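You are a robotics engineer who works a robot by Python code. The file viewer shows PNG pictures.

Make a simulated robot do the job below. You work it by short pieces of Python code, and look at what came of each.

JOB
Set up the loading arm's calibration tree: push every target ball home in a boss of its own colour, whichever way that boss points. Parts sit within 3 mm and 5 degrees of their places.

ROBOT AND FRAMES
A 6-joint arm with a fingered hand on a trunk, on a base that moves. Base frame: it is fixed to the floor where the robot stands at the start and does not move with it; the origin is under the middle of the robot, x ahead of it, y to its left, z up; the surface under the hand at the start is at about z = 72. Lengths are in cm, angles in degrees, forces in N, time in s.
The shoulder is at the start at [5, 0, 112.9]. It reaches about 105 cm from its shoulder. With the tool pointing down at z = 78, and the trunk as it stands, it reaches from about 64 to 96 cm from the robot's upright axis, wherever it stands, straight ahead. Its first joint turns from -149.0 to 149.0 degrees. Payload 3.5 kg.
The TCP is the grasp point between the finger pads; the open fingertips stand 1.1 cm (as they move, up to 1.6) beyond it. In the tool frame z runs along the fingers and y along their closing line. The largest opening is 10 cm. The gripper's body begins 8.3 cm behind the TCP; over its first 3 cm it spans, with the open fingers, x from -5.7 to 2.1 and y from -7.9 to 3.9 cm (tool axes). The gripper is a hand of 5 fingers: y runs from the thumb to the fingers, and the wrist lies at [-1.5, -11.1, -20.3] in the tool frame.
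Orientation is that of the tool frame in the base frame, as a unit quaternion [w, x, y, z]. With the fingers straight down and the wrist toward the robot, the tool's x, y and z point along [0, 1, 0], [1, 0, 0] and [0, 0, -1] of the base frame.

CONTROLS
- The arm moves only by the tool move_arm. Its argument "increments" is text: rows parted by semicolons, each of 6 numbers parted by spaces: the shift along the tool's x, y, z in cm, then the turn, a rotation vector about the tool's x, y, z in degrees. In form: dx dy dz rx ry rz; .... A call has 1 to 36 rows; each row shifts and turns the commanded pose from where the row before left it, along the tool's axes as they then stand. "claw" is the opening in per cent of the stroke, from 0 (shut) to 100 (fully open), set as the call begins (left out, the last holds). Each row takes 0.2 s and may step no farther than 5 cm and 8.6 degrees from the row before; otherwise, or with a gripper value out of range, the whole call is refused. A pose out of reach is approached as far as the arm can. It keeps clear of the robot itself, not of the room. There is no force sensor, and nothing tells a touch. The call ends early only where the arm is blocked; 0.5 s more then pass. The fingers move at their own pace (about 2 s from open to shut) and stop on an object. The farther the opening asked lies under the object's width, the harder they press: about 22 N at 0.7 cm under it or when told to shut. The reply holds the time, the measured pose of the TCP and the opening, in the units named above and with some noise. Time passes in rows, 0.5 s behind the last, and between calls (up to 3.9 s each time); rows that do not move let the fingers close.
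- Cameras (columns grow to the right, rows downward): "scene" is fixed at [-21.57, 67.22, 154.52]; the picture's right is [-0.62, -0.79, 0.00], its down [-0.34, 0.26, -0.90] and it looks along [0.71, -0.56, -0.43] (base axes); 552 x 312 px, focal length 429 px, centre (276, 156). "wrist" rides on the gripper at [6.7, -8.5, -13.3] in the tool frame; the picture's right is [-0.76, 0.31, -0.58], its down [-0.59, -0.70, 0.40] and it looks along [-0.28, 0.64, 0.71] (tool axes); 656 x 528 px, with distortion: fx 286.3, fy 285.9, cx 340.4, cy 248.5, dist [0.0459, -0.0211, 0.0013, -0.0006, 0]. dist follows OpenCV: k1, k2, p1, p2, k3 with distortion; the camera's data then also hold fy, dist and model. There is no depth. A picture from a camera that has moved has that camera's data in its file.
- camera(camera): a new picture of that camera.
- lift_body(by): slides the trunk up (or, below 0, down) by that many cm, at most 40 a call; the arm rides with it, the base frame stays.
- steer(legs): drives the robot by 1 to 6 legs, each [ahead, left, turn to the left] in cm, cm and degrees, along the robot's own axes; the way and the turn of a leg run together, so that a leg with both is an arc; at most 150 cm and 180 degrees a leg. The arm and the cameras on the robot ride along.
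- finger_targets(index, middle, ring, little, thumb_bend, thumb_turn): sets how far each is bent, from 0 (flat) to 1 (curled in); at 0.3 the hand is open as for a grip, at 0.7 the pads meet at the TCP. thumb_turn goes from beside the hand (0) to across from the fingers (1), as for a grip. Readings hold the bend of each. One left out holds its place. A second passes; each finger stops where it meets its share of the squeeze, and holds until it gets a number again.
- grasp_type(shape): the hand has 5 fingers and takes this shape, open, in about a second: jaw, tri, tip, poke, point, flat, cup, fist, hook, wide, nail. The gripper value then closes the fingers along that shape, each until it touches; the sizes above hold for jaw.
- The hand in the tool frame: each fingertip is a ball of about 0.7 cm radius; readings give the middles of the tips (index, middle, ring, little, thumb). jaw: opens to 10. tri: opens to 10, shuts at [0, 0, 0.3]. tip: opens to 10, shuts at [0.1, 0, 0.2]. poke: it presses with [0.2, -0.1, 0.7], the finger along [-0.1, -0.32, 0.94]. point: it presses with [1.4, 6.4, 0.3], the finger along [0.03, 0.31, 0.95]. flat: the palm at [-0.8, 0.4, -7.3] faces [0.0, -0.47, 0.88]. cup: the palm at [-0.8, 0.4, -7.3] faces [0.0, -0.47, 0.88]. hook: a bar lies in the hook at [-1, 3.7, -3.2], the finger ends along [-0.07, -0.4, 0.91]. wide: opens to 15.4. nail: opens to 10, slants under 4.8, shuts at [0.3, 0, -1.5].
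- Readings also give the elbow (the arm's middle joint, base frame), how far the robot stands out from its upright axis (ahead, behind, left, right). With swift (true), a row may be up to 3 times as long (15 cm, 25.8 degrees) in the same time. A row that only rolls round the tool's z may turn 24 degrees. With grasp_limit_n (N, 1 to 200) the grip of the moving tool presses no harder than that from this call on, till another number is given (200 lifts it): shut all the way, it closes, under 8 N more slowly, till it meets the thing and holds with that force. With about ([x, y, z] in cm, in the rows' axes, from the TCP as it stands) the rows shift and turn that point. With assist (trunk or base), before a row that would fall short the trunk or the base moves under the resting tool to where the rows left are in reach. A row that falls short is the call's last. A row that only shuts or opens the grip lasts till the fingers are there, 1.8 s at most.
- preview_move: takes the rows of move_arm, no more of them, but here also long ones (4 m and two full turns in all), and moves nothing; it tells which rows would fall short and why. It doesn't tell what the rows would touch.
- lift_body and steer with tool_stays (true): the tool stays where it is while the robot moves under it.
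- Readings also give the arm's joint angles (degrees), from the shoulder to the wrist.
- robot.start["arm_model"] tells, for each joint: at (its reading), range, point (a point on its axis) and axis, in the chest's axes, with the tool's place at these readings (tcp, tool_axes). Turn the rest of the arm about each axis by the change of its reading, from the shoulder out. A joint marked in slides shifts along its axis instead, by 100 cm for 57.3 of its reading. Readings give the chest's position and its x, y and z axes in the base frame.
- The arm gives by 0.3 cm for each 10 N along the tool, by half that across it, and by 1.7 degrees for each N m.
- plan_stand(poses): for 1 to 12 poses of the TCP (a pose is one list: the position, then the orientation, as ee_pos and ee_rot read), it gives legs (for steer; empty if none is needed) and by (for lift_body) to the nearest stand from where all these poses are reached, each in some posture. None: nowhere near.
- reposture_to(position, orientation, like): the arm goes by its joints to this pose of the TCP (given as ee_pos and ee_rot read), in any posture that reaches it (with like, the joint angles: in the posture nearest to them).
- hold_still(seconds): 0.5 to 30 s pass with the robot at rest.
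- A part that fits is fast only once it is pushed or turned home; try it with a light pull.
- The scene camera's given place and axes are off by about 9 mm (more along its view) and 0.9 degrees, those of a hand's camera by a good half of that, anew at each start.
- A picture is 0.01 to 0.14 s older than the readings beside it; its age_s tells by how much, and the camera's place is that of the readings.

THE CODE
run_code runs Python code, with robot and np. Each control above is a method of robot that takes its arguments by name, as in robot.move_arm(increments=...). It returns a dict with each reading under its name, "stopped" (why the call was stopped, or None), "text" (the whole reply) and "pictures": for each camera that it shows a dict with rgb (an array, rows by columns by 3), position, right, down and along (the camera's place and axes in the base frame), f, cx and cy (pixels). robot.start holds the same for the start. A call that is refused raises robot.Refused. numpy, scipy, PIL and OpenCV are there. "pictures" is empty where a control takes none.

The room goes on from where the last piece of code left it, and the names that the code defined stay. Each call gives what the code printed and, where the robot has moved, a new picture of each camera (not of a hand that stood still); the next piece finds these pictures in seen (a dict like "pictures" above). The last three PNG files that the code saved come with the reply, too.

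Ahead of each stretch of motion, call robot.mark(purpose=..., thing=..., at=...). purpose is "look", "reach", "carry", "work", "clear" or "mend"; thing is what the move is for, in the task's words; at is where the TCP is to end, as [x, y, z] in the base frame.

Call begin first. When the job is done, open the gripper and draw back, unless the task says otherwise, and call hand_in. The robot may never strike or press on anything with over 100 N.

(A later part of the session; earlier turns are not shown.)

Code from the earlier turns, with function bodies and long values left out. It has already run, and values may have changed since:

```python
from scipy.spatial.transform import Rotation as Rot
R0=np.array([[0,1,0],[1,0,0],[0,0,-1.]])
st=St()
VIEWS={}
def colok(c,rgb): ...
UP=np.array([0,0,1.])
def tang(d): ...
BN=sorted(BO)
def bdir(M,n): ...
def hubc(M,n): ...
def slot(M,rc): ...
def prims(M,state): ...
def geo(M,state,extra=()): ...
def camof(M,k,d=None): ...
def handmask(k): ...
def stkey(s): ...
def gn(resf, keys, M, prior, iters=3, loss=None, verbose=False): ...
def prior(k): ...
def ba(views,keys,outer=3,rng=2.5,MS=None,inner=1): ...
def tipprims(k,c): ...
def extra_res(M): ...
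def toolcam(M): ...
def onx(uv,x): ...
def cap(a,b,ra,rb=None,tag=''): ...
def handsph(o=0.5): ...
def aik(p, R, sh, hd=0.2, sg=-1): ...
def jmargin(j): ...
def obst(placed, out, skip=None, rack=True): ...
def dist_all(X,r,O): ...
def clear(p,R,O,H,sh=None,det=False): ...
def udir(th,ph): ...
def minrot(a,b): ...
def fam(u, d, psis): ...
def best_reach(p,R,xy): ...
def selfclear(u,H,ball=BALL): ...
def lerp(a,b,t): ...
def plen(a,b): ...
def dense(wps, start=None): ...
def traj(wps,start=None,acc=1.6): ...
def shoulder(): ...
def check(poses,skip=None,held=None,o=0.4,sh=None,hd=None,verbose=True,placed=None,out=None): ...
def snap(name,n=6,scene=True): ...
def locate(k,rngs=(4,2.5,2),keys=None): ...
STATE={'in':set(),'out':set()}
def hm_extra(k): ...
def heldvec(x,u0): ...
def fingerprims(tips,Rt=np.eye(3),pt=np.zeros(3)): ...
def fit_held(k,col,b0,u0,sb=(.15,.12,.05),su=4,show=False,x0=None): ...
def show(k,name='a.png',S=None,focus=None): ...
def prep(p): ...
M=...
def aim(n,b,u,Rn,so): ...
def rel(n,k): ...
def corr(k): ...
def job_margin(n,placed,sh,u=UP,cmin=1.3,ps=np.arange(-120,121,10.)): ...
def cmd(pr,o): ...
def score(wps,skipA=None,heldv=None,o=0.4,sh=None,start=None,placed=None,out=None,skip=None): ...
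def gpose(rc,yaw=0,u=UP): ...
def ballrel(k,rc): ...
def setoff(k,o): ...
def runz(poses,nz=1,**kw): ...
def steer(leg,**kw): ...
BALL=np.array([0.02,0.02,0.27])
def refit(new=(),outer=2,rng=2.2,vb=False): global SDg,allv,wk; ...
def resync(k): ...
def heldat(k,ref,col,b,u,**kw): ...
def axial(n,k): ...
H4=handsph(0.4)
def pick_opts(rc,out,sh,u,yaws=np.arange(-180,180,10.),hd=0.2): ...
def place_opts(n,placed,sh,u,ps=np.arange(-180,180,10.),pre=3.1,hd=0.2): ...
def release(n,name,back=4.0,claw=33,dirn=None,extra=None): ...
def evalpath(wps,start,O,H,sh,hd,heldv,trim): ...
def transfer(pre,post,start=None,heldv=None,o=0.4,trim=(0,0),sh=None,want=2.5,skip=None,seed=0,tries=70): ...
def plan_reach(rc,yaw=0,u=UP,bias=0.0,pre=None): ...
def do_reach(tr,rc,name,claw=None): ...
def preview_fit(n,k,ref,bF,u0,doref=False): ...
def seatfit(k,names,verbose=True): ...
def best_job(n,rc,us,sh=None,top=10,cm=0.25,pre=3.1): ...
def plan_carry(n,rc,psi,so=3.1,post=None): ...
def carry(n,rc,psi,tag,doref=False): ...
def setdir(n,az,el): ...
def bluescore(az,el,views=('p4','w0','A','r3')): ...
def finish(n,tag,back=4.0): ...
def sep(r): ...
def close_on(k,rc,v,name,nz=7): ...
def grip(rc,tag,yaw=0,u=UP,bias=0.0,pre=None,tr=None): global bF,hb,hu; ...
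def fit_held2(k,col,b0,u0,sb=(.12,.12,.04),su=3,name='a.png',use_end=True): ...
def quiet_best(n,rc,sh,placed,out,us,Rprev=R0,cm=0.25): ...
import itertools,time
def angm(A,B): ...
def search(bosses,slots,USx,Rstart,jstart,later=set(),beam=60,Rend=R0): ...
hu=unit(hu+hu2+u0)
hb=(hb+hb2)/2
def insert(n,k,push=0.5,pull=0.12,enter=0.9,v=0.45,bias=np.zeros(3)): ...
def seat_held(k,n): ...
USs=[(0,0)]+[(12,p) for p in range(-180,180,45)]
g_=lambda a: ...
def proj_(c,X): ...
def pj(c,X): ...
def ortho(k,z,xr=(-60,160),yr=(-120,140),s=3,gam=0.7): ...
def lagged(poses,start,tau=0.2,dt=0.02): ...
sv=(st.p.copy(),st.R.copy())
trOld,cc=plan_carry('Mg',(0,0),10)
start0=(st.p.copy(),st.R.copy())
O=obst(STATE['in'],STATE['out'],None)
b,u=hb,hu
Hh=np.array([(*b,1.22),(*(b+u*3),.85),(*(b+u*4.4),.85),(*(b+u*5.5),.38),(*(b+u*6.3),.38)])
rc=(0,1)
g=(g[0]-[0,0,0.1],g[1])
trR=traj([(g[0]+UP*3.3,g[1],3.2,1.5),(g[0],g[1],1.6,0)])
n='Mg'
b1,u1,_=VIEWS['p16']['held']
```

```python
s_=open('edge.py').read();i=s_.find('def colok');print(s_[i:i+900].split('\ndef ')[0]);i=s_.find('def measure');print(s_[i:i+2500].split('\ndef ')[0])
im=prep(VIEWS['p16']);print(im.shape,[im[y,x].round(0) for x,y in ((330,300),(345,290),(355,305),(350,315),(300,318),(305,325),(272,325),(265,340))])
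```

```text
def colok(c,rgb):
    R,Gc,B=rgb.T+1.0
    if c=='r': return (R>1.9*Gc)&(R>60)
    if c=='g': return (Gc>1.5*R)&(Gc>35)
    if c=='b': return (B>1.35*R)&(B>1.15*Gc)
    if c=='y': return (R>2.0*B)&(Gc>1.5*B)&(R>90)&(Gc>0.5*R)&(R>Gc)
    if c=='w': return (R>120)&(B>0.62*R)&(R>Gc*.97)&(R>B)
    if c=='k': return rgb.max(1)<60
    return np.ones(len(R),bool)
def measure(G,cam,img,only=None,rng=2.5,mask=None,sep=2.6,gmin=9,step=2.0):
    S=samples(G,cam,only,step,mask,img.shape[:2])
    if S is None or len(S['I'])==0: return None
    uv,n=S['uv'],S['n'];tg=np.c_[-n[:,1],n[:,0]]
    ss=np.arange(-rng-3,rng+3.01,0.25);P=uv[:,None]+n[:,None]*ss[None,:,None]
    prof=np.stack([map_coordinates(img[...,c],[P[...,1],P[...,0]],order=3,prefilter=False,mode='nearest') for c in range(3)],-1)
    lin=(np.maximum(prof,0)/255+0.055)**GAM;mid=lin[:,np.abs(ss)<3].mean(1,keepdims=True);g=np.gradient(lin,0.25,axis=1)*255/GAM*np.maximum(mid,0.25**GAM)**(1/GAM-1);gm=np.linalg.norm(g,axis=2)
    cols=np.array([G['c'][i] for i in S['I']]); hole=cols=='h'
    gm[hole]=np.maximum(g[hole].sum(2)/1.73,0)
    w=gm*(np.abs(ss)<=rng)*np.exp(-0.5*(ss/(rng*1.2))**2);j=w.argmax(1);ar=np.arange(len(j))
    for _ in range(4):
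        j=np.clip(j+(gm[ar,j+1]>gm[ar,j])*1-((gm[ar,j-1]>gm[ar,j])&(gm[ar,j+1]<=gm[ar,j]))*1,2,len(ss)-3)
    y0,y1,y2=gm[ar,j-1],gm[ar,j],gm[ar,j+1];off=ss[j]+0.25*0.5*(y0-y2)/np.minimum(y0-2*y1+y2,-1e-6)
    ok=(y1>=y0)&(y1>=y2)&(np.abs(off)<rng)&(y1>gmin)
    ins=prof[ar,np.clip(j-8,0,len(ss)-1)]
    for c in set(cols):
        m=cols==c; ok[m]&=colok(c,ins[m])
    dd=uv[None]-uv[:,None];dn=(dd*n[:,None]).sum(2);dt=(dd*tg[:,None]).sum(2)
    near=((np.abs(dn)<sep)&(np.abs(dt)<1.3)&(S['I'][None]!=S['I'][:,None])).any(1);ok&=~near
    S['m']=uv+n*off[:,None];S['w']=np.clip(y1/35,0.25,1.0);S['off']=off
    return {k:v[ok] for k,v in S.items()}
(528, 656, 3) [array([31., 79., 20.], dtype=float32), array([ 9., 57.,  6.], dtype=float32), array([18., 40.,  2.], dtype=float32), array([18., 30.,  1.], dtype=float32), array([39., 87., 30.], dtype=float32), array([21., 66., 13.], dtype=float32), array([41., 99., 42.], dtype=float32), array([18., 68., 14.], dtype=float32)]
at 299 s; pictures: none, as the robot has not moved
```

```python
_colok=colok
def colok(c,rgb):
    if c=='g':
        R,Gc,B=rgb.T+1.0;return (Gc>1.08*R)&(Gc>1.45*B)&(Gc>25)|((Gc>1.5*R)&(Gc>35))
    return _colok(c,rgb)
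k='p16';locate(k)
b1,u1=fit_held(k,'g',np.array([-0.04,0.1,0.02]),VIEWS['c16']['held'][1],sb=(.12,.1,.1));c,S_=locate(k);rel(n,k);show(k,S=S_)
b2,u2=fit_held2(k,'g',b1,u1,su=1.5,name='b.png');rel(n,k)
```

```text
{'p16': (496, 0.38), 'x': (11, 0.35)}
v [ 0.049 -0.091  0.161 -0.152 -0.18   0.05 ] sd [0.003 0.005 0.011 0.025 0.021 0.019] true-cmd [ 0.223 -0.042  0.105] [-0.134 -0.27  -0.255]
held ball [-0.016  0.203 -0.009] u [ 0.025 -0.016  1.   ] tilt 1.6 sd [0.035 0.05  0.077 0.29  0.391] n [25 21 21] res [-0.06, 0.19, -0.0] mad 0.44
{'p16': (496, 0.38), 'x': (11, 0.35)}
v [ 0.049 -0.091  0.161 -0.152 -0.18   0.05 ] sd [0.003 0.005 0.011 0.025 0.021 0.019] true-cmd [ 0.223 -0.042  0.105] [-0.134 -0.27  -0.255]
tip axial/lateral(tool) (np.float64(1.67), array([0.18, 0.16, 0.  ]))  ball (np.float64(8.17), array([0.05, 0.11, 0.  ])) angle 1.2
held2 ball [-0.018  0.211 -0.006] u [ 0.026 -0.016  1.   ] tilt 0.0 sd [0.019 0.033 0.036 0.408 0.415] off [-0.055 -0.015] e [0.005] n 69 [ 2 12  8]
tip axial/lateral(tool) (np.float64(1.67), array([0.18, 0.17, 0.  ]))  ball (np.float64(8.16), array([0.05, 0.12, 0.  ])) angle 1.2
at 299 s; pictures: a.png, b.png
```

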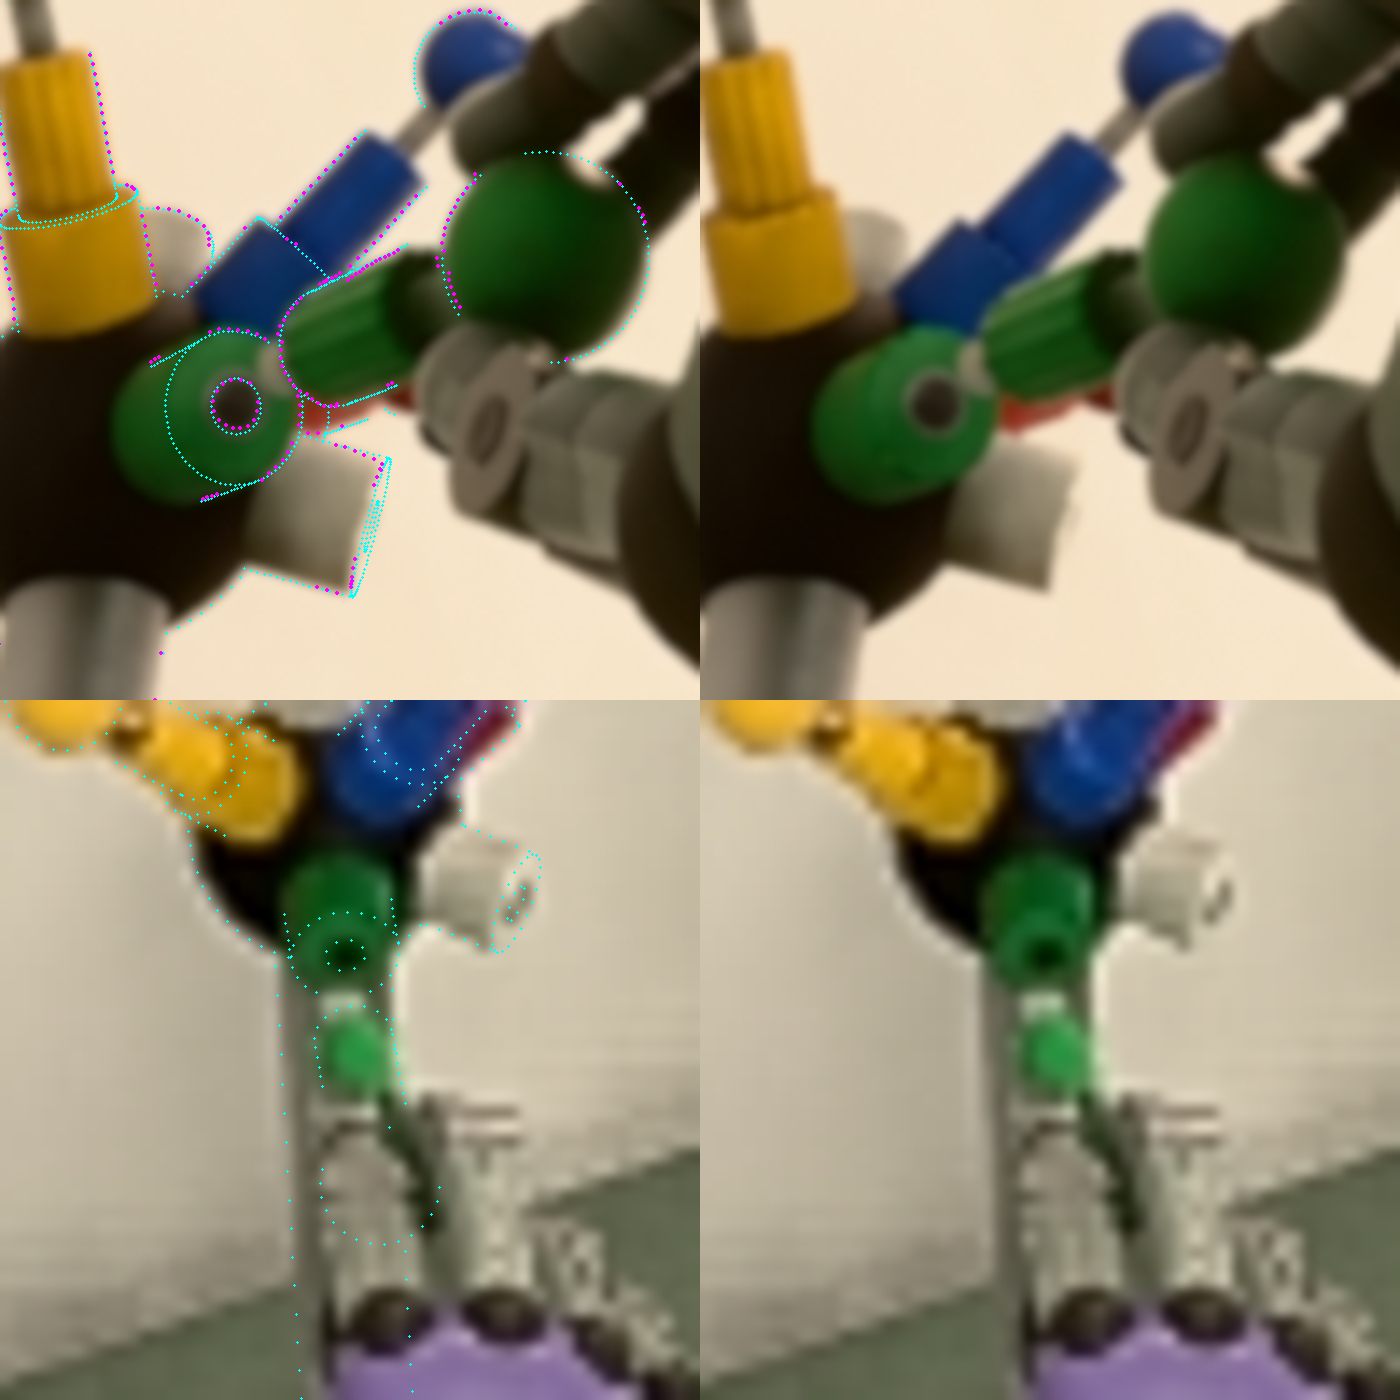

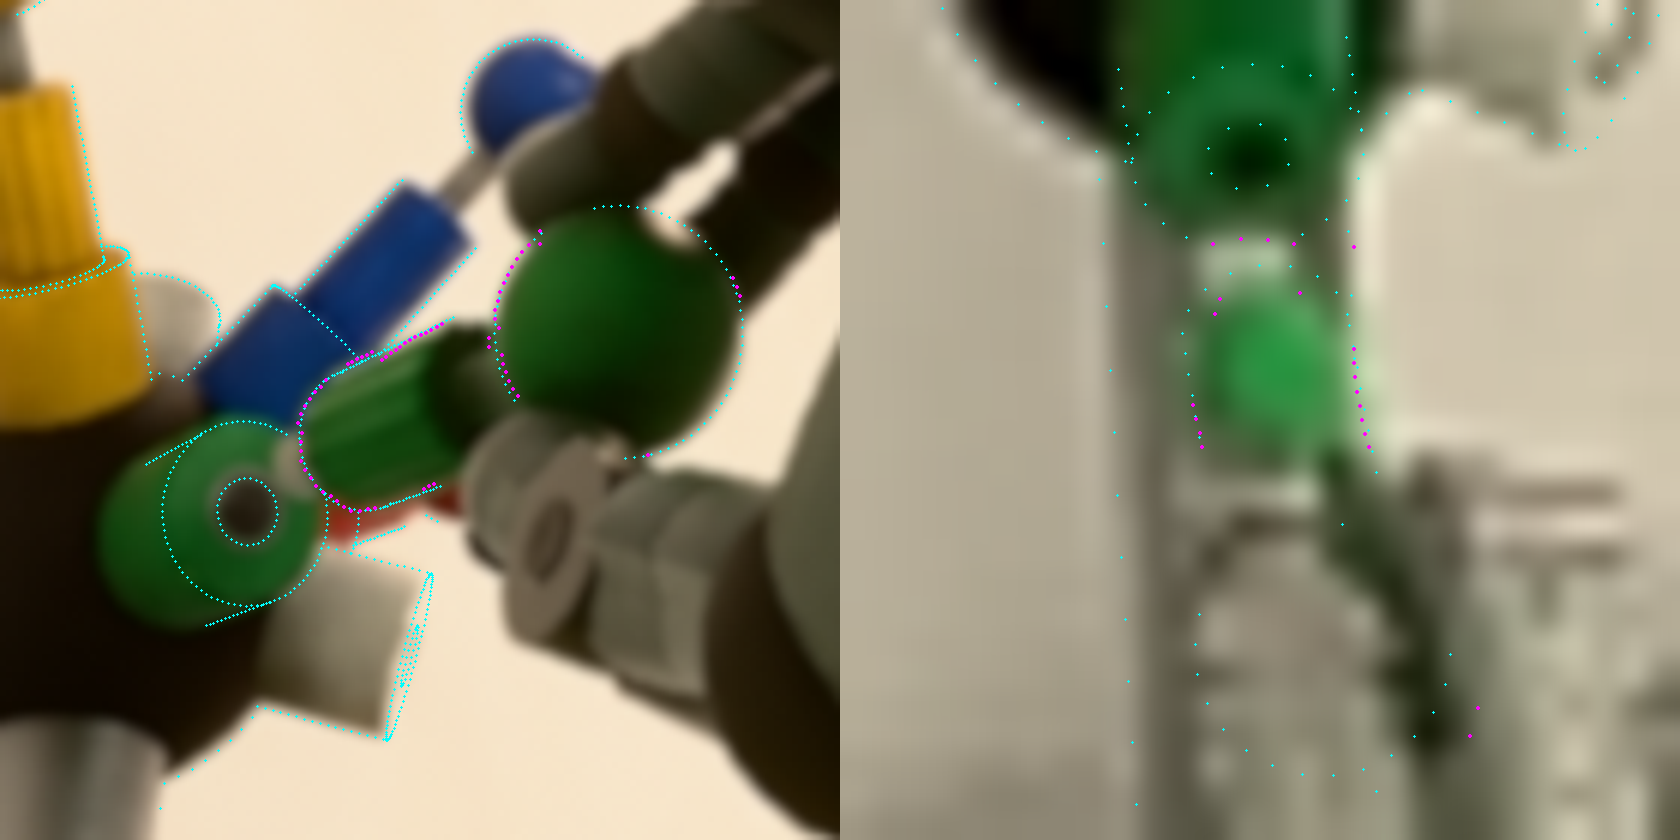

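```python
ok=insert(n,'p16',push=0.5,pull=0.12,v=0.4);print(ok)
if 'hp16' in VIEWS: seat_held('hp16',n)
```

```text
t 300.4 pos [81.56, 9.18, 100.97] err [ 0.13  -0.011 -0.013] rot err [-0.15  0.15  0.23] gap 1.64 j [-13.5, 66.8, 0.0, 12.9, -148.9, -87.8, 153.6] chest [-0.82, 2.67, 112.83] STOP: None
{'ip16': (472, 0.36), 'x': (11, 0.35)}
v [ 0.104  0.105  0.018 -0.162 -0.184  0.075] sd [0.002 0.004 0.008 0.023 0.017 0.018] true-cmd [0.15  0.064 0.114] [ 0.157 -0.407 -0.029]
held ball [ 0.027  0.159 -0.102] u [ 0.02  -0.013  1.   ] tilt 0.4 sd [0.042 0.066 0.097 0.468 0.506] n [27 28 15] res [0.03, -0.34, 0.58] mad 0.56
tip axial/lateral(tool) (np.float64(-0.37), array([ 0.09, -0.01, -0.  ]))  ball (np.float64(6.13), array([ 0.12, -0.03, -0.  ])) angle 0.3
give -0.04 standoff 1.08 lat 0.12
t 302.2 pos [82.46, 8.75, 101.45] err [ 0.195 -0.038  0.225] rot err [-0.06  0.15  0.1 ] gap 1.45 j [-12.9, 67.3, 0.0, 13.2, -149.2, -87.0, 153.8] chest [-0.84, 2.68, 112.85] STOP: None
{'hp16': (480, 0.33), 'x': (11, 0.35)}
v [ 0.067 -0.011  0.001 -0.26  -0.164  0.167] sd [0.002 0.004 0.007 0.021 0.015 0.017] true-cmd [0.226 0.022 0.23 ] [ 0.106 -0.402 -0.017]
held ball [-0.077  0.149 -0.098] u [ 0.03  -0.009  1.   ] tilt 0.5 sd [0.046 0.056 0.105 0.396 0.346] n [28 23  6] res [0.03, -0.2, 0.95] mad 0.51
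SEAT standoff 0.01 lat 0.05 tips [[0.78, 1.43, 0.47], [-0.94, 1.38, 0.21], [-2.36, -2.04, -5.52], [-3.2, -1.68, -6.32], [-0.15, -1.56, 0.31]]
True
seat Mg axial -0.03 lateral 0.01 sd 0.11 n 13
at 302 s; pictures: scene, wrist, a.png
```

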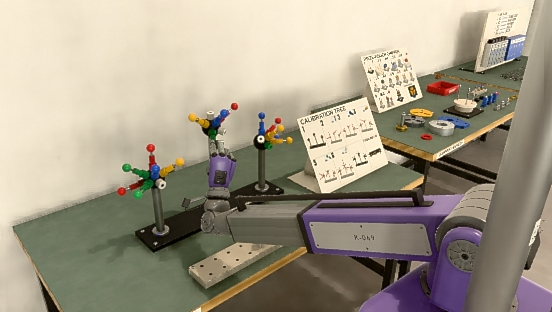

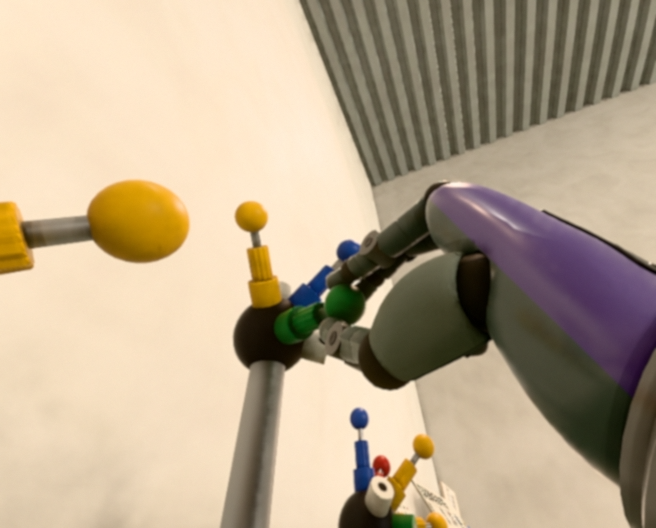

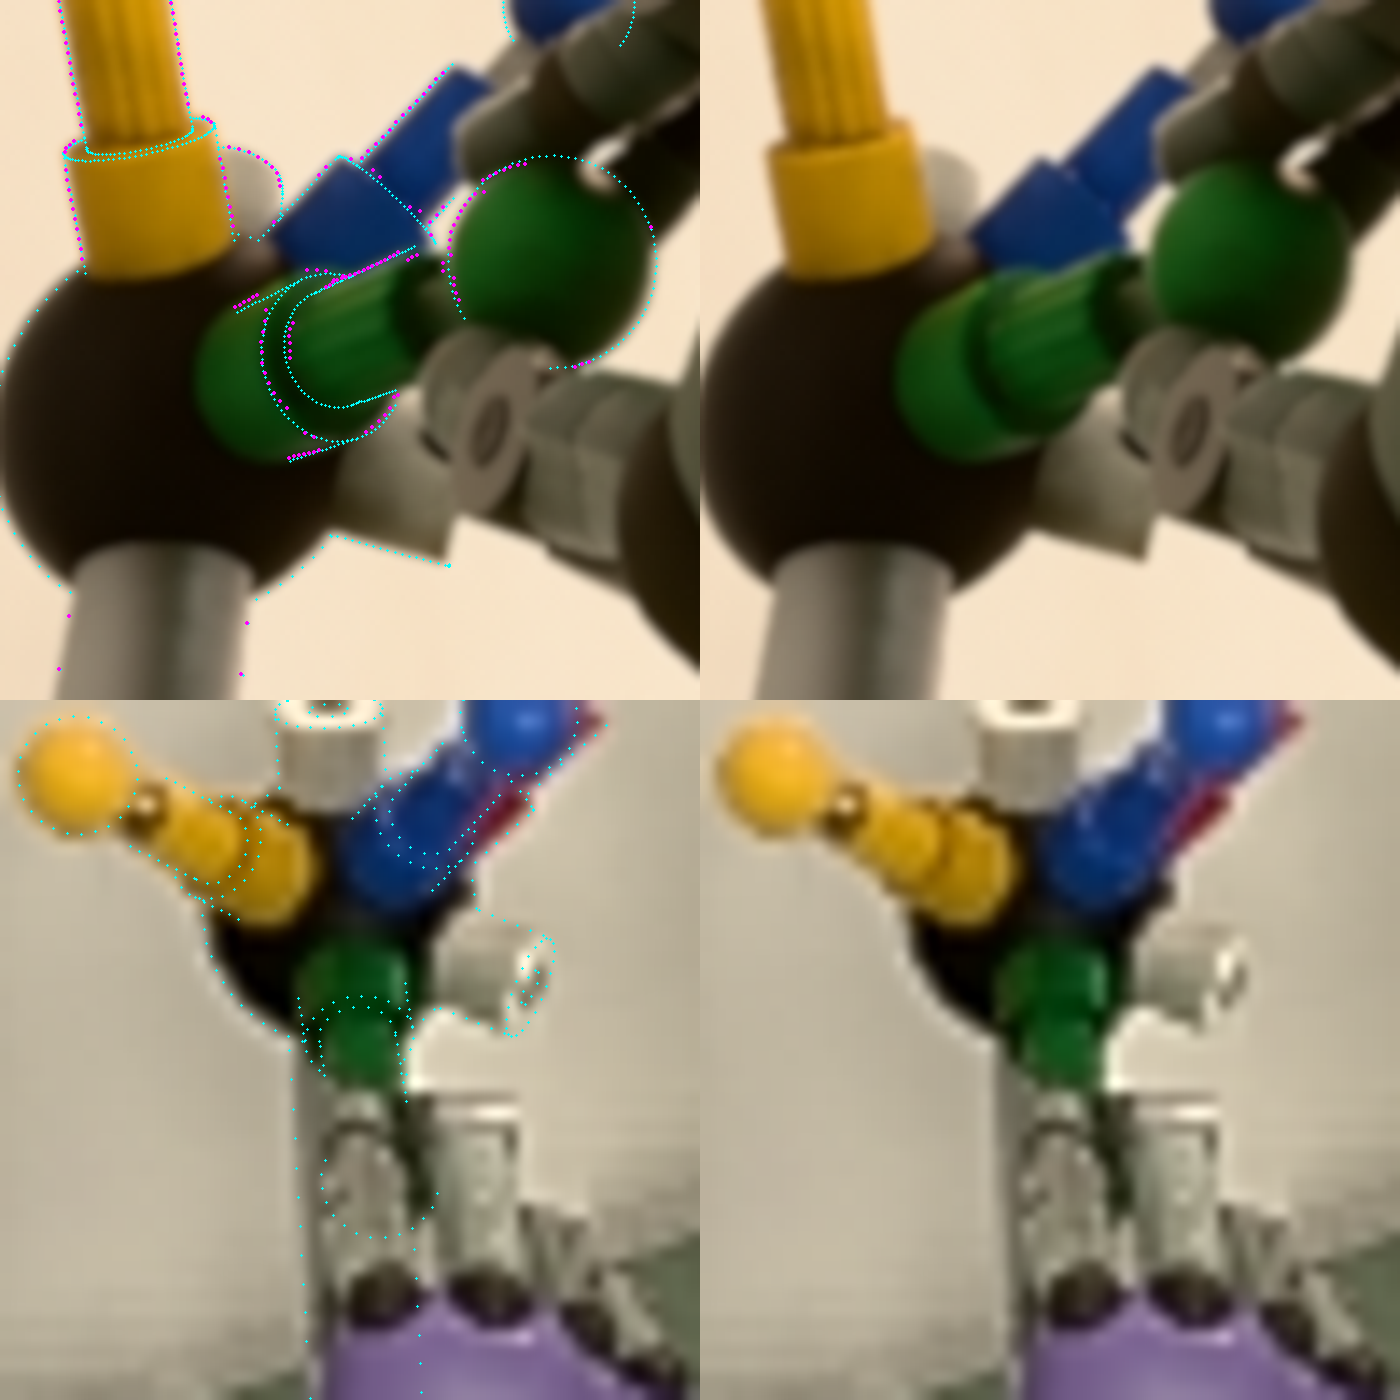

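```python
release(n,'r16');seatfit('r16_s',[n])
BALL[:]=[0.02,0.01,0.21]
jn=aik(st.p[None],st.R[None],shoulder())[0]
Bw=search(['Mw1','Rw','Lw','Mw0'],[(0,4),(0,5),(1,4),(1,5)],USs,st.R,jn)
Bw0=search(['Mw1','Rw','Lw','Mw0'],[(0,4),(0,5),(1,4),(1,5)],[(0,0)],st.R,jn)
```

```text
rows 3 clear [ 6.41 40.54  4.53] @ [0 0 2] held 9.0 @ 0 jm 15.1 @ 0 dj [1. 1. 0. 1. 0. 1. 0.] end [ -15.   65.    0.   12. -148.  -90.  153.]
t 304.5 pos [78.84, 10.64, 100.25] err [0.061 0.172 0.037] rot err [-0.12  0.08  0.16] gap 3.1 j [-15.2, 65.5, 0.0, 11.9, -148.2, -89.7, 153.0] chest [-0.83, 2.68, 112.83] STOP: None
[[0.89, 2.41, 0.4], [-0.82, 2.21, 0.44], [-2.46, -1.66, -4.11], [-3.31, -1.64, -4.85], [-0.03, -2.49, 0.23]]
{'r16': (519, 0.35), 'x': (11, 0.35)}
v [-0.04  -0.005  0.139 -0.093 -0.029  0.07 ] sd [0.003 0.005 0.01  0.025 0.02  0.018] true-cmd [0.167 0.076 0.06 ] [ 0.098 -0.296  0.06 ]
seat Mg axial -0.05 lateral 0.03 sd 0.08 n 74
15.0
   ((1, 4), 'Mw0', (12, -90), -40, 0.8, 13, 30, 3.3, 13, 3.6)
   ((0, 4), 'Lw', (12, 45), -30, 1.2, 17, 0, 3.4, 12, 3.7)
   ((1, 5), 'Rw', (0, 0), -50, 1.4, 24, 30, 3.0, 23, 3.6)
   ((0, 5), 'Mw1', (0, 0), -60, 3.9, 15, 120, 3.8, 20, 4.1)
15.1
   ((0, 4), 'Mw1', (12, -90), -90, 0.7, 20, 100, 3.3, 13, 5.9)
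   ((0, 5), 'Rw', (0, 0), -70, 1.4, 20, 40, 2.5, 31, 3.7)
   ((1, 5), 'Mw0', (12, -90), -40, 1.3, 12, 30, 3.3, 13, 2.0)
   ((1, 4), 'Lw', (0, 0), -30, 3.9, 18, 80, 3.8, 16, 3.4)
15.3
   ((0, 4), 'Mw1', (12, -90), -90, 0.7, 20, 100, 3.3, 13, 5.9)
   ((0, 5), 'Rw', (0, 0), -70, 1.4, 20, 40, 2.5, 31, 3.7)
   ((1, 5), 'Mw0', (12, -90), -40, 1.3, 12, 30, 3.3, 13, 2.0)
   ((1, 4), 'Lw', (12, 45), -30, 3.5, 30, 0, 3.4, 12, 3.7)
at 305 s; pictures: scene, wrist, a.png
```

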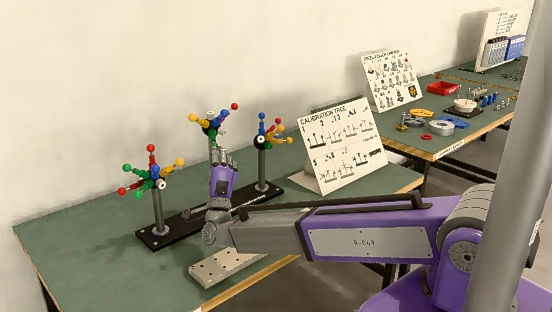

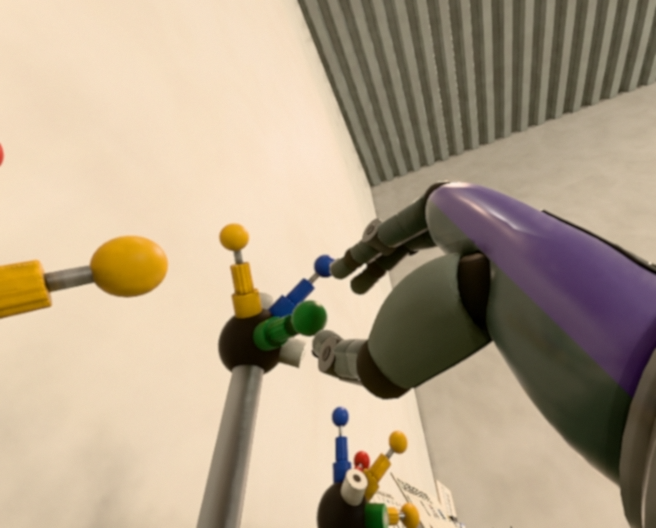

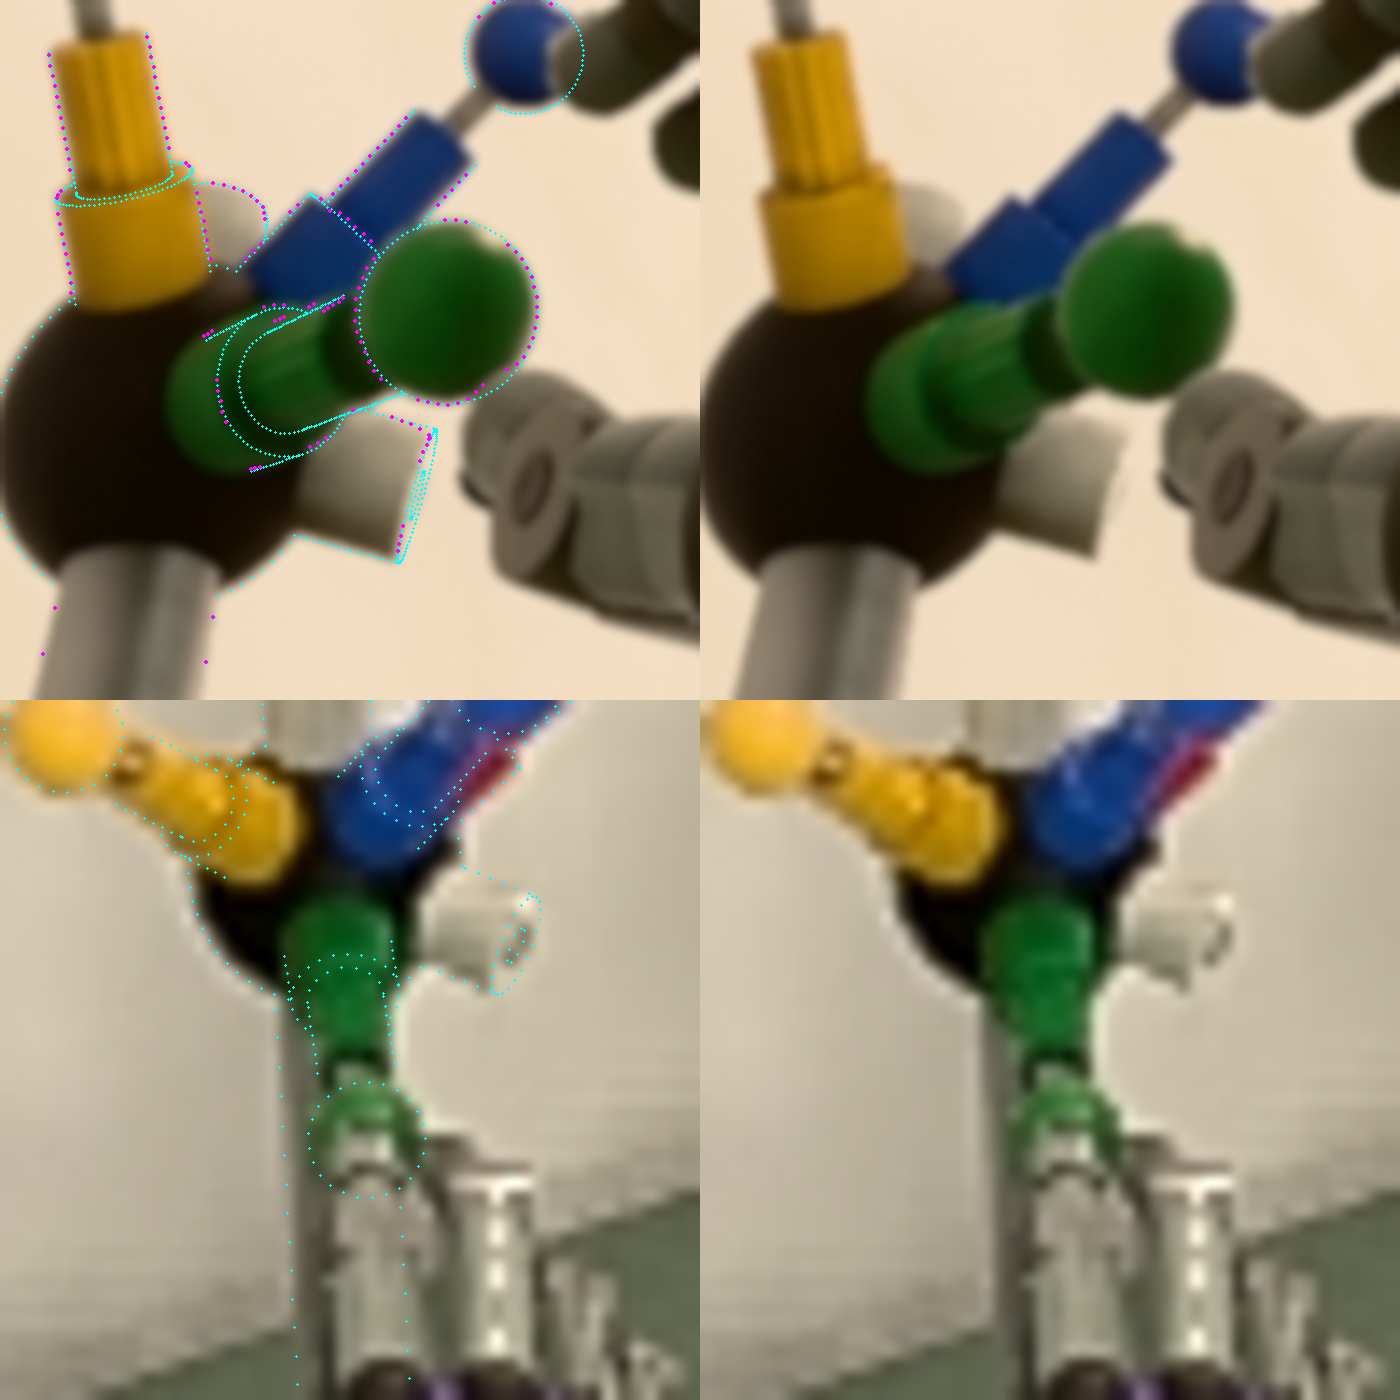

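```python
import io,contextlib,copy
def dry(seq):
    global hb,hu
    sv=(st.p.copy(),st.R.copy(),copy.deepcopy(STATE),hb,hu)
    try:
        for rc_,nn,tp,yaw,psi in seq:
            u=udir(*tp)
            with contextlib.redirect_stdout(io.StringIO()):
                t1=plan_reach(rc_,yaw,u);c1=check(t1,skip=rc_,verbose=False);j1=aik(np.array([q[0] for q in t1]),np.array([q[1] for q in t1]),shoulder())
                st.p,st.R=t1[-1];hb,hu=BALL.copy(),u
                t2,c2=plan_carry(nn,rc_,psi);j2=aik(np.array([q[0] for q in t2]),np.array([q[1] for q in t2]),shoulder())
            st.p,st.R=t2[-1][0]+bdir(M,nn)*0.9,t2[-1][1];STATE['in'].add(nn)
            print(rc_,nn,tp,yaw,psi,'| reach',len(t1),np.round(c1,1)[[0,2]],'dj',np.abs(np.diff(j1,axis=0)).max().round(0),'| carry',len(t2),np.round(c2,1),'dj',np.abs(np.diff(j2,axis=0)).max().round(0),'end',j2[-1].round(0))
    finally:
        st.p,st.R=sv[0],sv[1];STATE['in'].clear();STATE['in'].update(sv[2]['in']);STATE['out'].clear();STATE['out'].update(sv[2]['out']);hb,hu=sv[3],sv[4]
    print()
dry([((1,4),'Mw0',(12,-90),-40,30),((0,4),'Lw',(12,45),-30,0),((1,5),'Rw',(0,0),-50,30),((0,5),'Mw1',(0,0),50,-60)])
dry([((1,5),'Rw',(0,0),-48,30),((1,4),'Mw0',(14,-110),-30,20),((0,4),'Lw',(0,0),30,-60),((0,5),'Mw1',(0,0),50,-60)])
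for nn in ('Mw1','Lw','Rw','Mw0'):
    for tp in ((0,0),(12,-90),(12,-135),(16,-90)) if nn=='Mw0' else ((0,0),):
        v=place_opts(nn,set(BN)-{nn},shoulder(),udir(*tp));ok=(v[1]>2)&(v[2]>5);print(nn,tp,[(int(a),round(b,1),int(c),int(j[4]),int(j[6])) for a,b,c,j in zip(v[0][ok].tolist(),v[1][ok].tolist(),v[2][ok].tolist(),v[4][ok])])
```

```text
(1, 4) Mw0 (12, -90) -40 30 | reach 17 [0.7 9.9] dj 12.0 | carry 17 [ 0.9  0.7 13. ] dj 8.0 end [ -6. 107.   0.  16. -29. -67.  39.]
(0, 4) Lw (12, 45) -30 0 | reach 16 [ 1.1 17. ] dj 9.0 | carry 19 [1.2 0.9 3.9] dj 20.0 end [ -25.   62.    0.    9. -147.  -68.  160.]
(1, 5) Rw (0, 0) -50 30 | reach 16 [ 1.3 11.9] dj 14.0 | carry 14 [ 1.5  0.9 23.5] dj 12.0 end [  -0.   81.    0.    8. -104.  -36.   98.]
(0, 5) Mw1 (0, 0) 50 -60 | reach 17 [2.8 4.1] dj 28.0 | carry 20 [ 4.8  0.9 17.9] dj 9.0 end [  17.   69.    0.   14.  139.  -94. -154.]

(1, 5) Rw (0, 0) -48 30 | reach 18 [ 0.7 15. ] dj 12.0 | carry 14 [ 1.3  0.9 22.8] dj 12.0 end [  -0.   81.    0.    8. -104.  -36.   98.]
(1, 4) Mw0 (14, -110) -30 20 | reach 11 [-0.   4.9] dj 12.0 | carry 17 [0.4 0.7 6. ] dj 9.0 end [ -4. 107.   0.  15. -17. -59.  28.]
(0, 4) Lw (0, 0) 30 -60 | reach 16 [ 2.  11.7] dj 12.0 | carry 19 [  2.1   0.9 -22.4] dj 315.0 end [-11.  63.   0.   7. 152. -56. 144.]
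(0, 5) Mw1 (0, 0) 50 -60 | reach 18 [ 2.8 -8.5] dj 275.0 | carry 20 [ 4.8  0.9 17.9] dj 9.0 end [  17.   69.    0.   14.  139.  -94. -154.]

Mw1 (0, 0) [(-180, 3.8, 41, 74, 122), (-170, 3.8, 36, 78, 128), (-160, 3.6, 31, 82, 135), (-150, 2.0, 27, 87, 141), (-120, 2.5, 8, 102, 162), (-70, 3.7, 10, 132, -160), (-60, 3.8, 17, 138, -153), (-50, 3.8, 19, 143, -146), (-40, 3.8, 13, 149, -140), (-30, 3.8, 8, 154, -133), (100, 3.8, 5, 85, 45), (110, 3.8, 12, 72, 65), (120, 3.8, 20, 67, 78), (130, 3.8, 27, 65, 88), (140, 3.8, 32, 65, 96), (150, 3.8, 36, 66, 103), (160, 3.8, 41, 68, 109), (170, 3.8, 45, 71, 116)]
Lw (0, 0) [(-180, 3.8, 15, -30, -138), (-170, 3.8, 11, -15, -145), (-160, 3.8, 7, 6, -158), (-140, 3.8, 6, 59, 163), (-130, 3.8, 10, 81, 150), (-120, 3.8, 15, 97, 142), (-110, 3.8, 20, 109, 138), (-100, 3.8, 25, 119, 137), (-90, 3.8, 29, 128, 137), (-80, 3.8, 27, 136, 139), (-70, 3.8, 20, 143, 141), (-60, 3.6, 13, 150, 144), (-50, 3.2, 5, 158, 147), (60, 3.8, 7, -120, -163), (70, 3.8, 11, -113, -159), (80, 3.8, 16, -106, -155), (90, 3.8, 19, -100, -151), (100, 3.8, 23, -93, -147), (110, 3.8, 26, -87, -143), (120, 3.8, 29, -81, -140), (130, 3.8, 32, -74, -137), (140, 3.8, 34, -67, -135), (150, 3.8, 30, -60, -134), (160, 3.8, 25, -51, -133), (170, 3.8, 20, -42, -135)]
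Rw (0, 0) [(10, 3.2, 8, -102, 80), (20, 3.3, 16, -104, 90), (30, 3.0, 23, -103, 97), (40, 2.5, 31, -101, 104)]
Mw0 (0, 0) []
Mw0 (12, -90) [(-30, 3.2, 9, 28, -37), (-20, 2.9, 13, 20, -25), (-10, 2.8, 16, 10, -13), (0, 2.8, 18, 0, 0), (10, 3.0, 18, -10, 13), (20, 3.3, 16, -20, 26), (30, 3.3, 13, -28, 38), (40, 3.3, 8, -35, 48)]
Mw0 (12, -135) [(-20, 3.2, 6, 25, -23), (-10, 3.0, 11, 17, -12), (0, 3.0, 14, 8, 0), (10, 3.1, 16, 0, 13), (20, 3.4, 16, -10, 26), (30, 3.4, 15, -19, 38), (40, 3.4, 12, -27, 49), (50, 3.4, 8, -33, 59)]
Mw0 (16, -90) [(-40, 3.1, 7, 39, -49), (-30, 3.0, 13, 31, -39), (-20, 2.7, 17, 22, -27), (-10, 2.6, 21, 11, -14), (0, 2.6, 22, 0, 0), (10, 2.8, 22, -12, 14), (20, 3.1, 20, -23, 28), (30, 3.1, 17, -32, 40), (40, 3.1, 12, -39, 50), (50, 3.1, 5, -45, 59)]
at 305 s; pictures: none, as the robot has not moved
```

```python
def geom(pa,Ra,pb,Rb,sh,N=14):
    # all pairs: margin and joint travel along the straight way
    A,B=len(pa),len(pb);rvv=Rot.from_matrix(np.einsum('aji,bjk->abik',Ra,Rb).reshape(-1,3,3)).as_rotvec();t=np.linspace(0,1,N)
    Rt=Rot.from_rotvec((rvv[:,None]*t[None,:,None]).reshape(-1,3)).as_matrix().reshape(A,B,N,3,3);R=np.einsum('aij,abnjk->abnik',Ra,Rt)
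    p=pa[:,None,None]*(1-t)[None,None,:,None]+pb[None,:,None]*t[None,None,:,None]
    j=aik(p.reshape(-1,3),R.reshape(-1,3,3),sh);m=jmargin(j).reshape(A,B,N).min(2);j=j.reshape(A,B,N,7)
    return m,np.abs(np.diff(j[...,4:],axis=2)).max(3).sum(2),np.degrees(np.linalg.norm(rvv,axis=1)).reshape(A,B)
def pcost(m,tv,an): return an/60+tv/200+np.maximum(0,12-m)/5
def search2(bosses,slots,USx,beam=2):
    sh=shoulder();PK={};PLc={};CC={}
    us=[tp for tp in USx if selfclear(udir(*tp),H4)>=0.2]
    for nn in bosses:
        for tp in us:
            ps,c2,m2,Ri,j=place_opts(nn,(STATE['in']|set(bosses))-{nn},sh,udir(*tp));ok=(c2>2)&(m2>10)
            PLc[nn,tp]=(ps[ok],c2[ok],m2[ok],Ri[ok],np.tile(hubc(M,nn)+bdir(M,nn)*14,(ok.sum(),1)))
    YW=np.arange(-100,101,10.)
    def pk(rc,out,tp):
        k=(rc,out,tp)
        if k not in PK: PK[k]=pick_opts(rc,STATE['out']|set(out),sh,udir(*tp),yaws=YW)
        return PK[k]
    def cc(rc,tp,nn,Rp):
        k=(rc,tp,nn)
        if k not in CC:
            ps,c2,m2,Ri,pi=PLc[nn,tp];CC[k]=pcost(*geom(np.tile(slot(M,rc)+UP*10,(len(Rp),1)),Rp,pi,Ri,sh))+(3*np.maximum(0,2.8-c2)+np.maximum(0,14-m2)/8)[None]
        return CC[k]
    B=[(0,frozenset(),frozenset(),st.R,st.p,[])]
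    for step in range(len(bosses)):
        N={}
        for cost,out,done,Rl,pl,hist in B:
            for rc in slots:
                if rc in out: continue
                for tp in us:
                    y,c1,m1,Rp=pk(rc,out,tp);ok=(c1>0.6)&(m1>9)
                    if not ok.any(): continue
                    ca=np.full(len(y),99.);ca[ok]=pcost(*geom(pl[None],Rl[None],np.tile(slot(M,rc)+UP*8,(ok.sum(),1)),Rp[ok],sh))[0]+2*np.maximum(0,1.1-c1[ok])+tp[0]/20
                    for nn in bosses:
                        if nn in done: continue
                        ps,c2,m2,Ri,pi=PLc[nn,tp]
                        if not len(ps): continue
                        C=ca[:,None]+cc(rc,tp,nn,Rp);h=0.6*angm(R0[None],Ri)[0]/60
                        a,b=np.unravel_index(np.argmin(C+h[None]),C.shape);k=(out|{rc},done|{nn},nn,tp)
                        e=(cost+C[a,b],out|{rc},done|{nn},Ri[b],pi[b],hist+[(rc,nn,tp,int(y[a]),int(ps[b]))])
                        if k not in N or e[0]+h[b]<N[k][0]: N[k]=(e[0]+h[b],e)
        G={}
        for k,(sc,e) in sorted(N.items(),key=lambda z:z[1][0]):
            G.setdefault(k[:2],[])
            if len(G[k[:2]])<beam: G[k[:2]].append(e)
        B=[e for v in G.values() for e in v]
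    B.sort(key=lambda e:e[0]);return B
t0=time.time()
Bw=search2(['Mw1','Rw','Lw','Mw0'],[(0,4),(0,5),(1,4),(1,5)],[(0,0),(13,-90),(13,-135),(13,0),(13,45),(13,90),(13,135),(13,180),(13,-45),(20,0),(20,45),(20,90)],beam=3)
print(time.time()-t0)
for e in Bw[:2]: print(round(e[0],1));dry(e[5])
```

```text
22.831617832183838
15.0
(0, 4) Mw1 (13, -90) -90 100 | reach 18 [ 0.7 18.1] dj 8.0 | carry 20 [ 1.2  0.9 11.2] dj 9.0 end [  8.  85.   0.   4.  29. -24. 110.]
(0, 5) Rw (0, 0) -70 30 | reach 18 [ 1.4 15.7] dj 5.0 | carry 15 [ 1.5  0.9 20.2] dj 10.0 end [  -0.   81.    0.    8. -104.  -36.   98.]
(1, 5) Mw0 (13, -90) -40 30 | reach 11 [ 1.3 11.5] dj 11.0 | carry 18 [1.5 0.7 8. ] dj 10.0 end [ -7. 106.   0.  16. -30. -66.  39.]
(1, 4) Lw (13, 45) -40 0 | reach 15 [ 2.3 18.8] dj 4.0 | carry 19 [3.6 0.9 9.1] dj 14.0 end [ -25.   62.    0.    9. -145.  -67.  159.]

15.1
(0, 4) Mw1 (13, -90) -90 100 | reach 18 [ 0.7 18.1] dj 8.0 | carry 20 [ 1.2  0.9 11.2] dj 9.0 end [  8.  85.   0.   4.  29. -24. 110.]
(0, 5) Rw (0, 0) -70 30 | reach 18 [ 1.4 15.7] dj 5.0 | carry 15 [ 1.5  0.9 20.2] dj 10.0 end [  -0.   81.    0.    8. -104.  -36.   98.]
(1, 5) Mw0 (13, -45) -30 10 | reach 11 [ 1.9 14.9] dj 13.0 | carry 16 [ 1.9  0.7 12.7] dj 8.0 end [ -5. 107.   0.  16. -20. -64.  14.]
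(1, 4) Lw (20, 0) -20 0 | reach 16 [ 2.5 15. ] dj 10.0 | carry 18 [3.2 0.9 9.7] dj 15.0 end [ -30.   64.    0.   11. -129.  -81.  156.]
at 305 s; pictures: none, as the robot has not moved
```

```python
dry([((1,5),'Rw',(0,0),-45,30),((1,4),'Mw0',(13,-70),-45,22),((0,4),'Lw',(14,45),-50,0),((0,5),'Mw1',(0,0),-80,120)])
dry([((1,5),'Rw',(0,0),-45,30),((0,5),'Mw1',(0,0),-80,120),((1,4),'Mw0',(14,-55),-30,12),((0,4),'Lw',(14,45),-55,0)])
dry([((1,5),'Rw',(0,0),-45,30),((1,4),'Mw1',(0,0),-60,120),((0,5),'Mw0',(14,-55),-45,15),((0,4),'Lw',(14,45),-55,0)])
dry([((1,4),'Rw',(0,0),-43,30),((1,5),'Mw0',(14,-55),-30,12),((0,4),'Lw',(14,45),-55,0),((0,5),'Mw1',(0,0),-80,120)])
```

```text
(1, 5) Rw (0, 0) -45 30 | reach 18 [ 0.7 13.6] dj 12.0 | carry 14 [ 1.3  0.9 21.7] dj 12.0 end [  -0.   81.    0.    8. -104.  -36.   98.]
(1, 4) Mw0 (13, -70) -45 22 | reach 11 [ 1.  20.1] dj 10.0 | carry 17 [ 1.2  0.7 13.9] dj 9.0 end [ -6. 107.   0.  16. -27. -65.  29.]
(0, 4) Lw (14, 45) -50 0 | reach 16 [ 0.4 17.6] dj 10.0 | carry 19 [0.8 0.9 6.1] dj 13.0 end [ -26.   62.    0.    9. -144.  -67.  158.]
(0, 5) Mw1 (0, 0) -80 120 | reach 17 [ 2.3 15.2] dj 10.0 | carry 20 [ 4.8  0.9 14.9] dj 10.0 end [ 13.  82.   0.   5.  68. -31.  79.]

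(1, 5) Rw (0, 0) -45 30 | reach 18 [ 0.7 13.6] dj 12.0 | carry 14 [ 1.3  0.9 21.7] dj 12.0 end [  -0.   81.    0.    8. -104.  -36.   98.]
(0, 5) Mw1 (0, 0) -80 120 | reach 14 [-0.6 26.6] dj 9.0 | carry 20 [ 0.4  0.9 14.9] dj 10.0 end [ 13.  82.   0.   5.  68. -31.  79.]
(1, 4) Mw0 (14, -55) -30 12 | reach 23 [ 0.2 14.1] dj 6.0 | carry 17 [ 0.6  0.7 14. ] dj 10.0 end [ -5. 107.   0.  16. -21. -62.  17.]
(0, 4) Lw (14, 45) -55 0 | reach 16 [ 2.5 19.2] dj 10.0 | carry 19 [3.9 0.9 7.6] dj 12.0 end [ -26.   62.    0.    9. -144.  -67.  158.]

(1, 5) Rw (0, 0) -45 30 | reach 18 [ 0.7 13.6] dj 12.0 | carry 14 [ 1.3  0.9 21.7] dj 12.0 end [  -0.   81.    0.    8. -104.  -36.   98.]
(1, 4) Mw1 (0, 0) -60 120 | reach 13 [ 1.8 27. ] dj 10.0 | carry 21 [ 1.9  0.9 17.7] dj 9.0 end [ 13.  82.   0.   5.  68. -31.  79.]
(0, 5) Mw0 (14, -55) -45 15 | reach 22 [0.9 9.2] dj 7.0 | carry 17 [1.2 0.7 8.2] dj 8.0 end [ -6. 107.   0.  16. -24. -64.  20.]
(0, 4) Lw (14, 45) -55 0 | reach 15 [ 2.6 19.3] dj 9.0 | carry 19 [3.9 0.9 7.6] dj 12.0 end [ -26.   62.    0.    9. -144.  -67.  158.]

(1, 4) Rw (0, 0) -43 30 | reach 18 [ 0.6 14.3] dj 12.0 | carry 14 [ 1.   0.9 21.4] dj 12.0 end [  -0.   81.    0.    8. -104.  -36.   98.]
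(1, 5) Mw0 (14, -55) -30 12 | reach 11 [ 0.2 13.3] dj 12.0 | carry 16 [ 0.6  0.7 12.9] dj 8.0 end [ -5. 107.   0.  16. -21. -62.  17.]
(0, 4) Lw (14, 45) -55 0 | reach 16 [ 0.2 19.2] dj 10.0 | carry 19 [0.8 0.9 7.6] dj 12.0 end [ -26.   62.    0.    9. -144.  -67.  158.]
(0, 5) Mw1 (0, 0) -80 120 | reach 17 [ 2.3 15.2] dj 10.0 | carry 20 [ 4.8  0.9 14.9] dj 10.0 end [ 13.  82.   0.   5.  68. -31.  79.]
at 305 s; pictures: none, as the robot has not moved
```

```python
rc=(1,5); n='Rw'
grip(rc,'17',-46)
show('c17','b.png',S={'m':np.zeros((0,2))})
```

```text
transfer clear/jm/dj/len (3.3, 14.1, 2.4, 50.5) via None
rows 18 clear [ 0.72 30.66  3.8 ] @ [17 17 17] held 9.0 @ 0 jm 14.1 @ 10 dj [ 2.  3.  0.  1. 12.  6. 11.] end [ -4.  77.   0.   5. -32. -53.  60.]
t 308.5 pos [68.24, 0.54, 79.41] err [ 0.021 -0.05   0.038] rot err [-0.05  0.1   0.03] gap 3.09 j [-4.0, 76.5, 0.0, 4.8, -31.9, -53.3, 60.1] chest [-0.84, 2.65, 112.83] STOP: None
{'g17': (541, 0.32), 'x': (11, 0.35)}
v [ 0.038  0.015  0.025 -0.001 -0.061 -0.049] sd [0.004 0.003 0.008 0.017 0.019 0.013] true-cmd [ 0.058 -0.032  0.013] [-0.003 -0.069  0.017]
ball in tool [ 0.061 -0.023  0.132] tips [[0.89, 2.41, 0.4], [-0.82, 2.21, 0.44], [-0.03, -2.49, 0.23]]
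corr [0.002 0.051 0.079]
t 310.7 pos [68.38, 0.63, 79.51] err [ 0.159 -0.012  0.059] rot err [-0.05  0.1   0.03] gap 1.57 j [-4.1, 76.7, 0.0, 4.8, -31.9, -53.4, 60.1] chest [-0.84, 2.65, 112.83] STOP: None
{'c17': (507, 0.3), 'x': (11, 0.35)}
v [-0.028 -0.042 -0.021 -0.007 -0.043 -0.034] sd [0.004 0.003 0.008 0.018 0.02  0.013] true-cmd [ 0.109 -0.005  0.08 ] [ 0.006 -0.086  0.002]
ball in tool [-0.035 -0.01   0.277] tips [[0.91, 1.25, 0.33], [-1.07, 1.38, 0.33], [0.02, -1.81, 0.35]]
held ball [-0.062 -0.012  0.28 ] u [-0.025  0.021  0.999] tilt 1.5 sd [0.02  0.031 0.029 0.476 0.408] n [33 16  4] res [0.19, -0.08, 0.17] mad 0.34
at 311 s; pictures: scene, wrist, a.png, b.png
```

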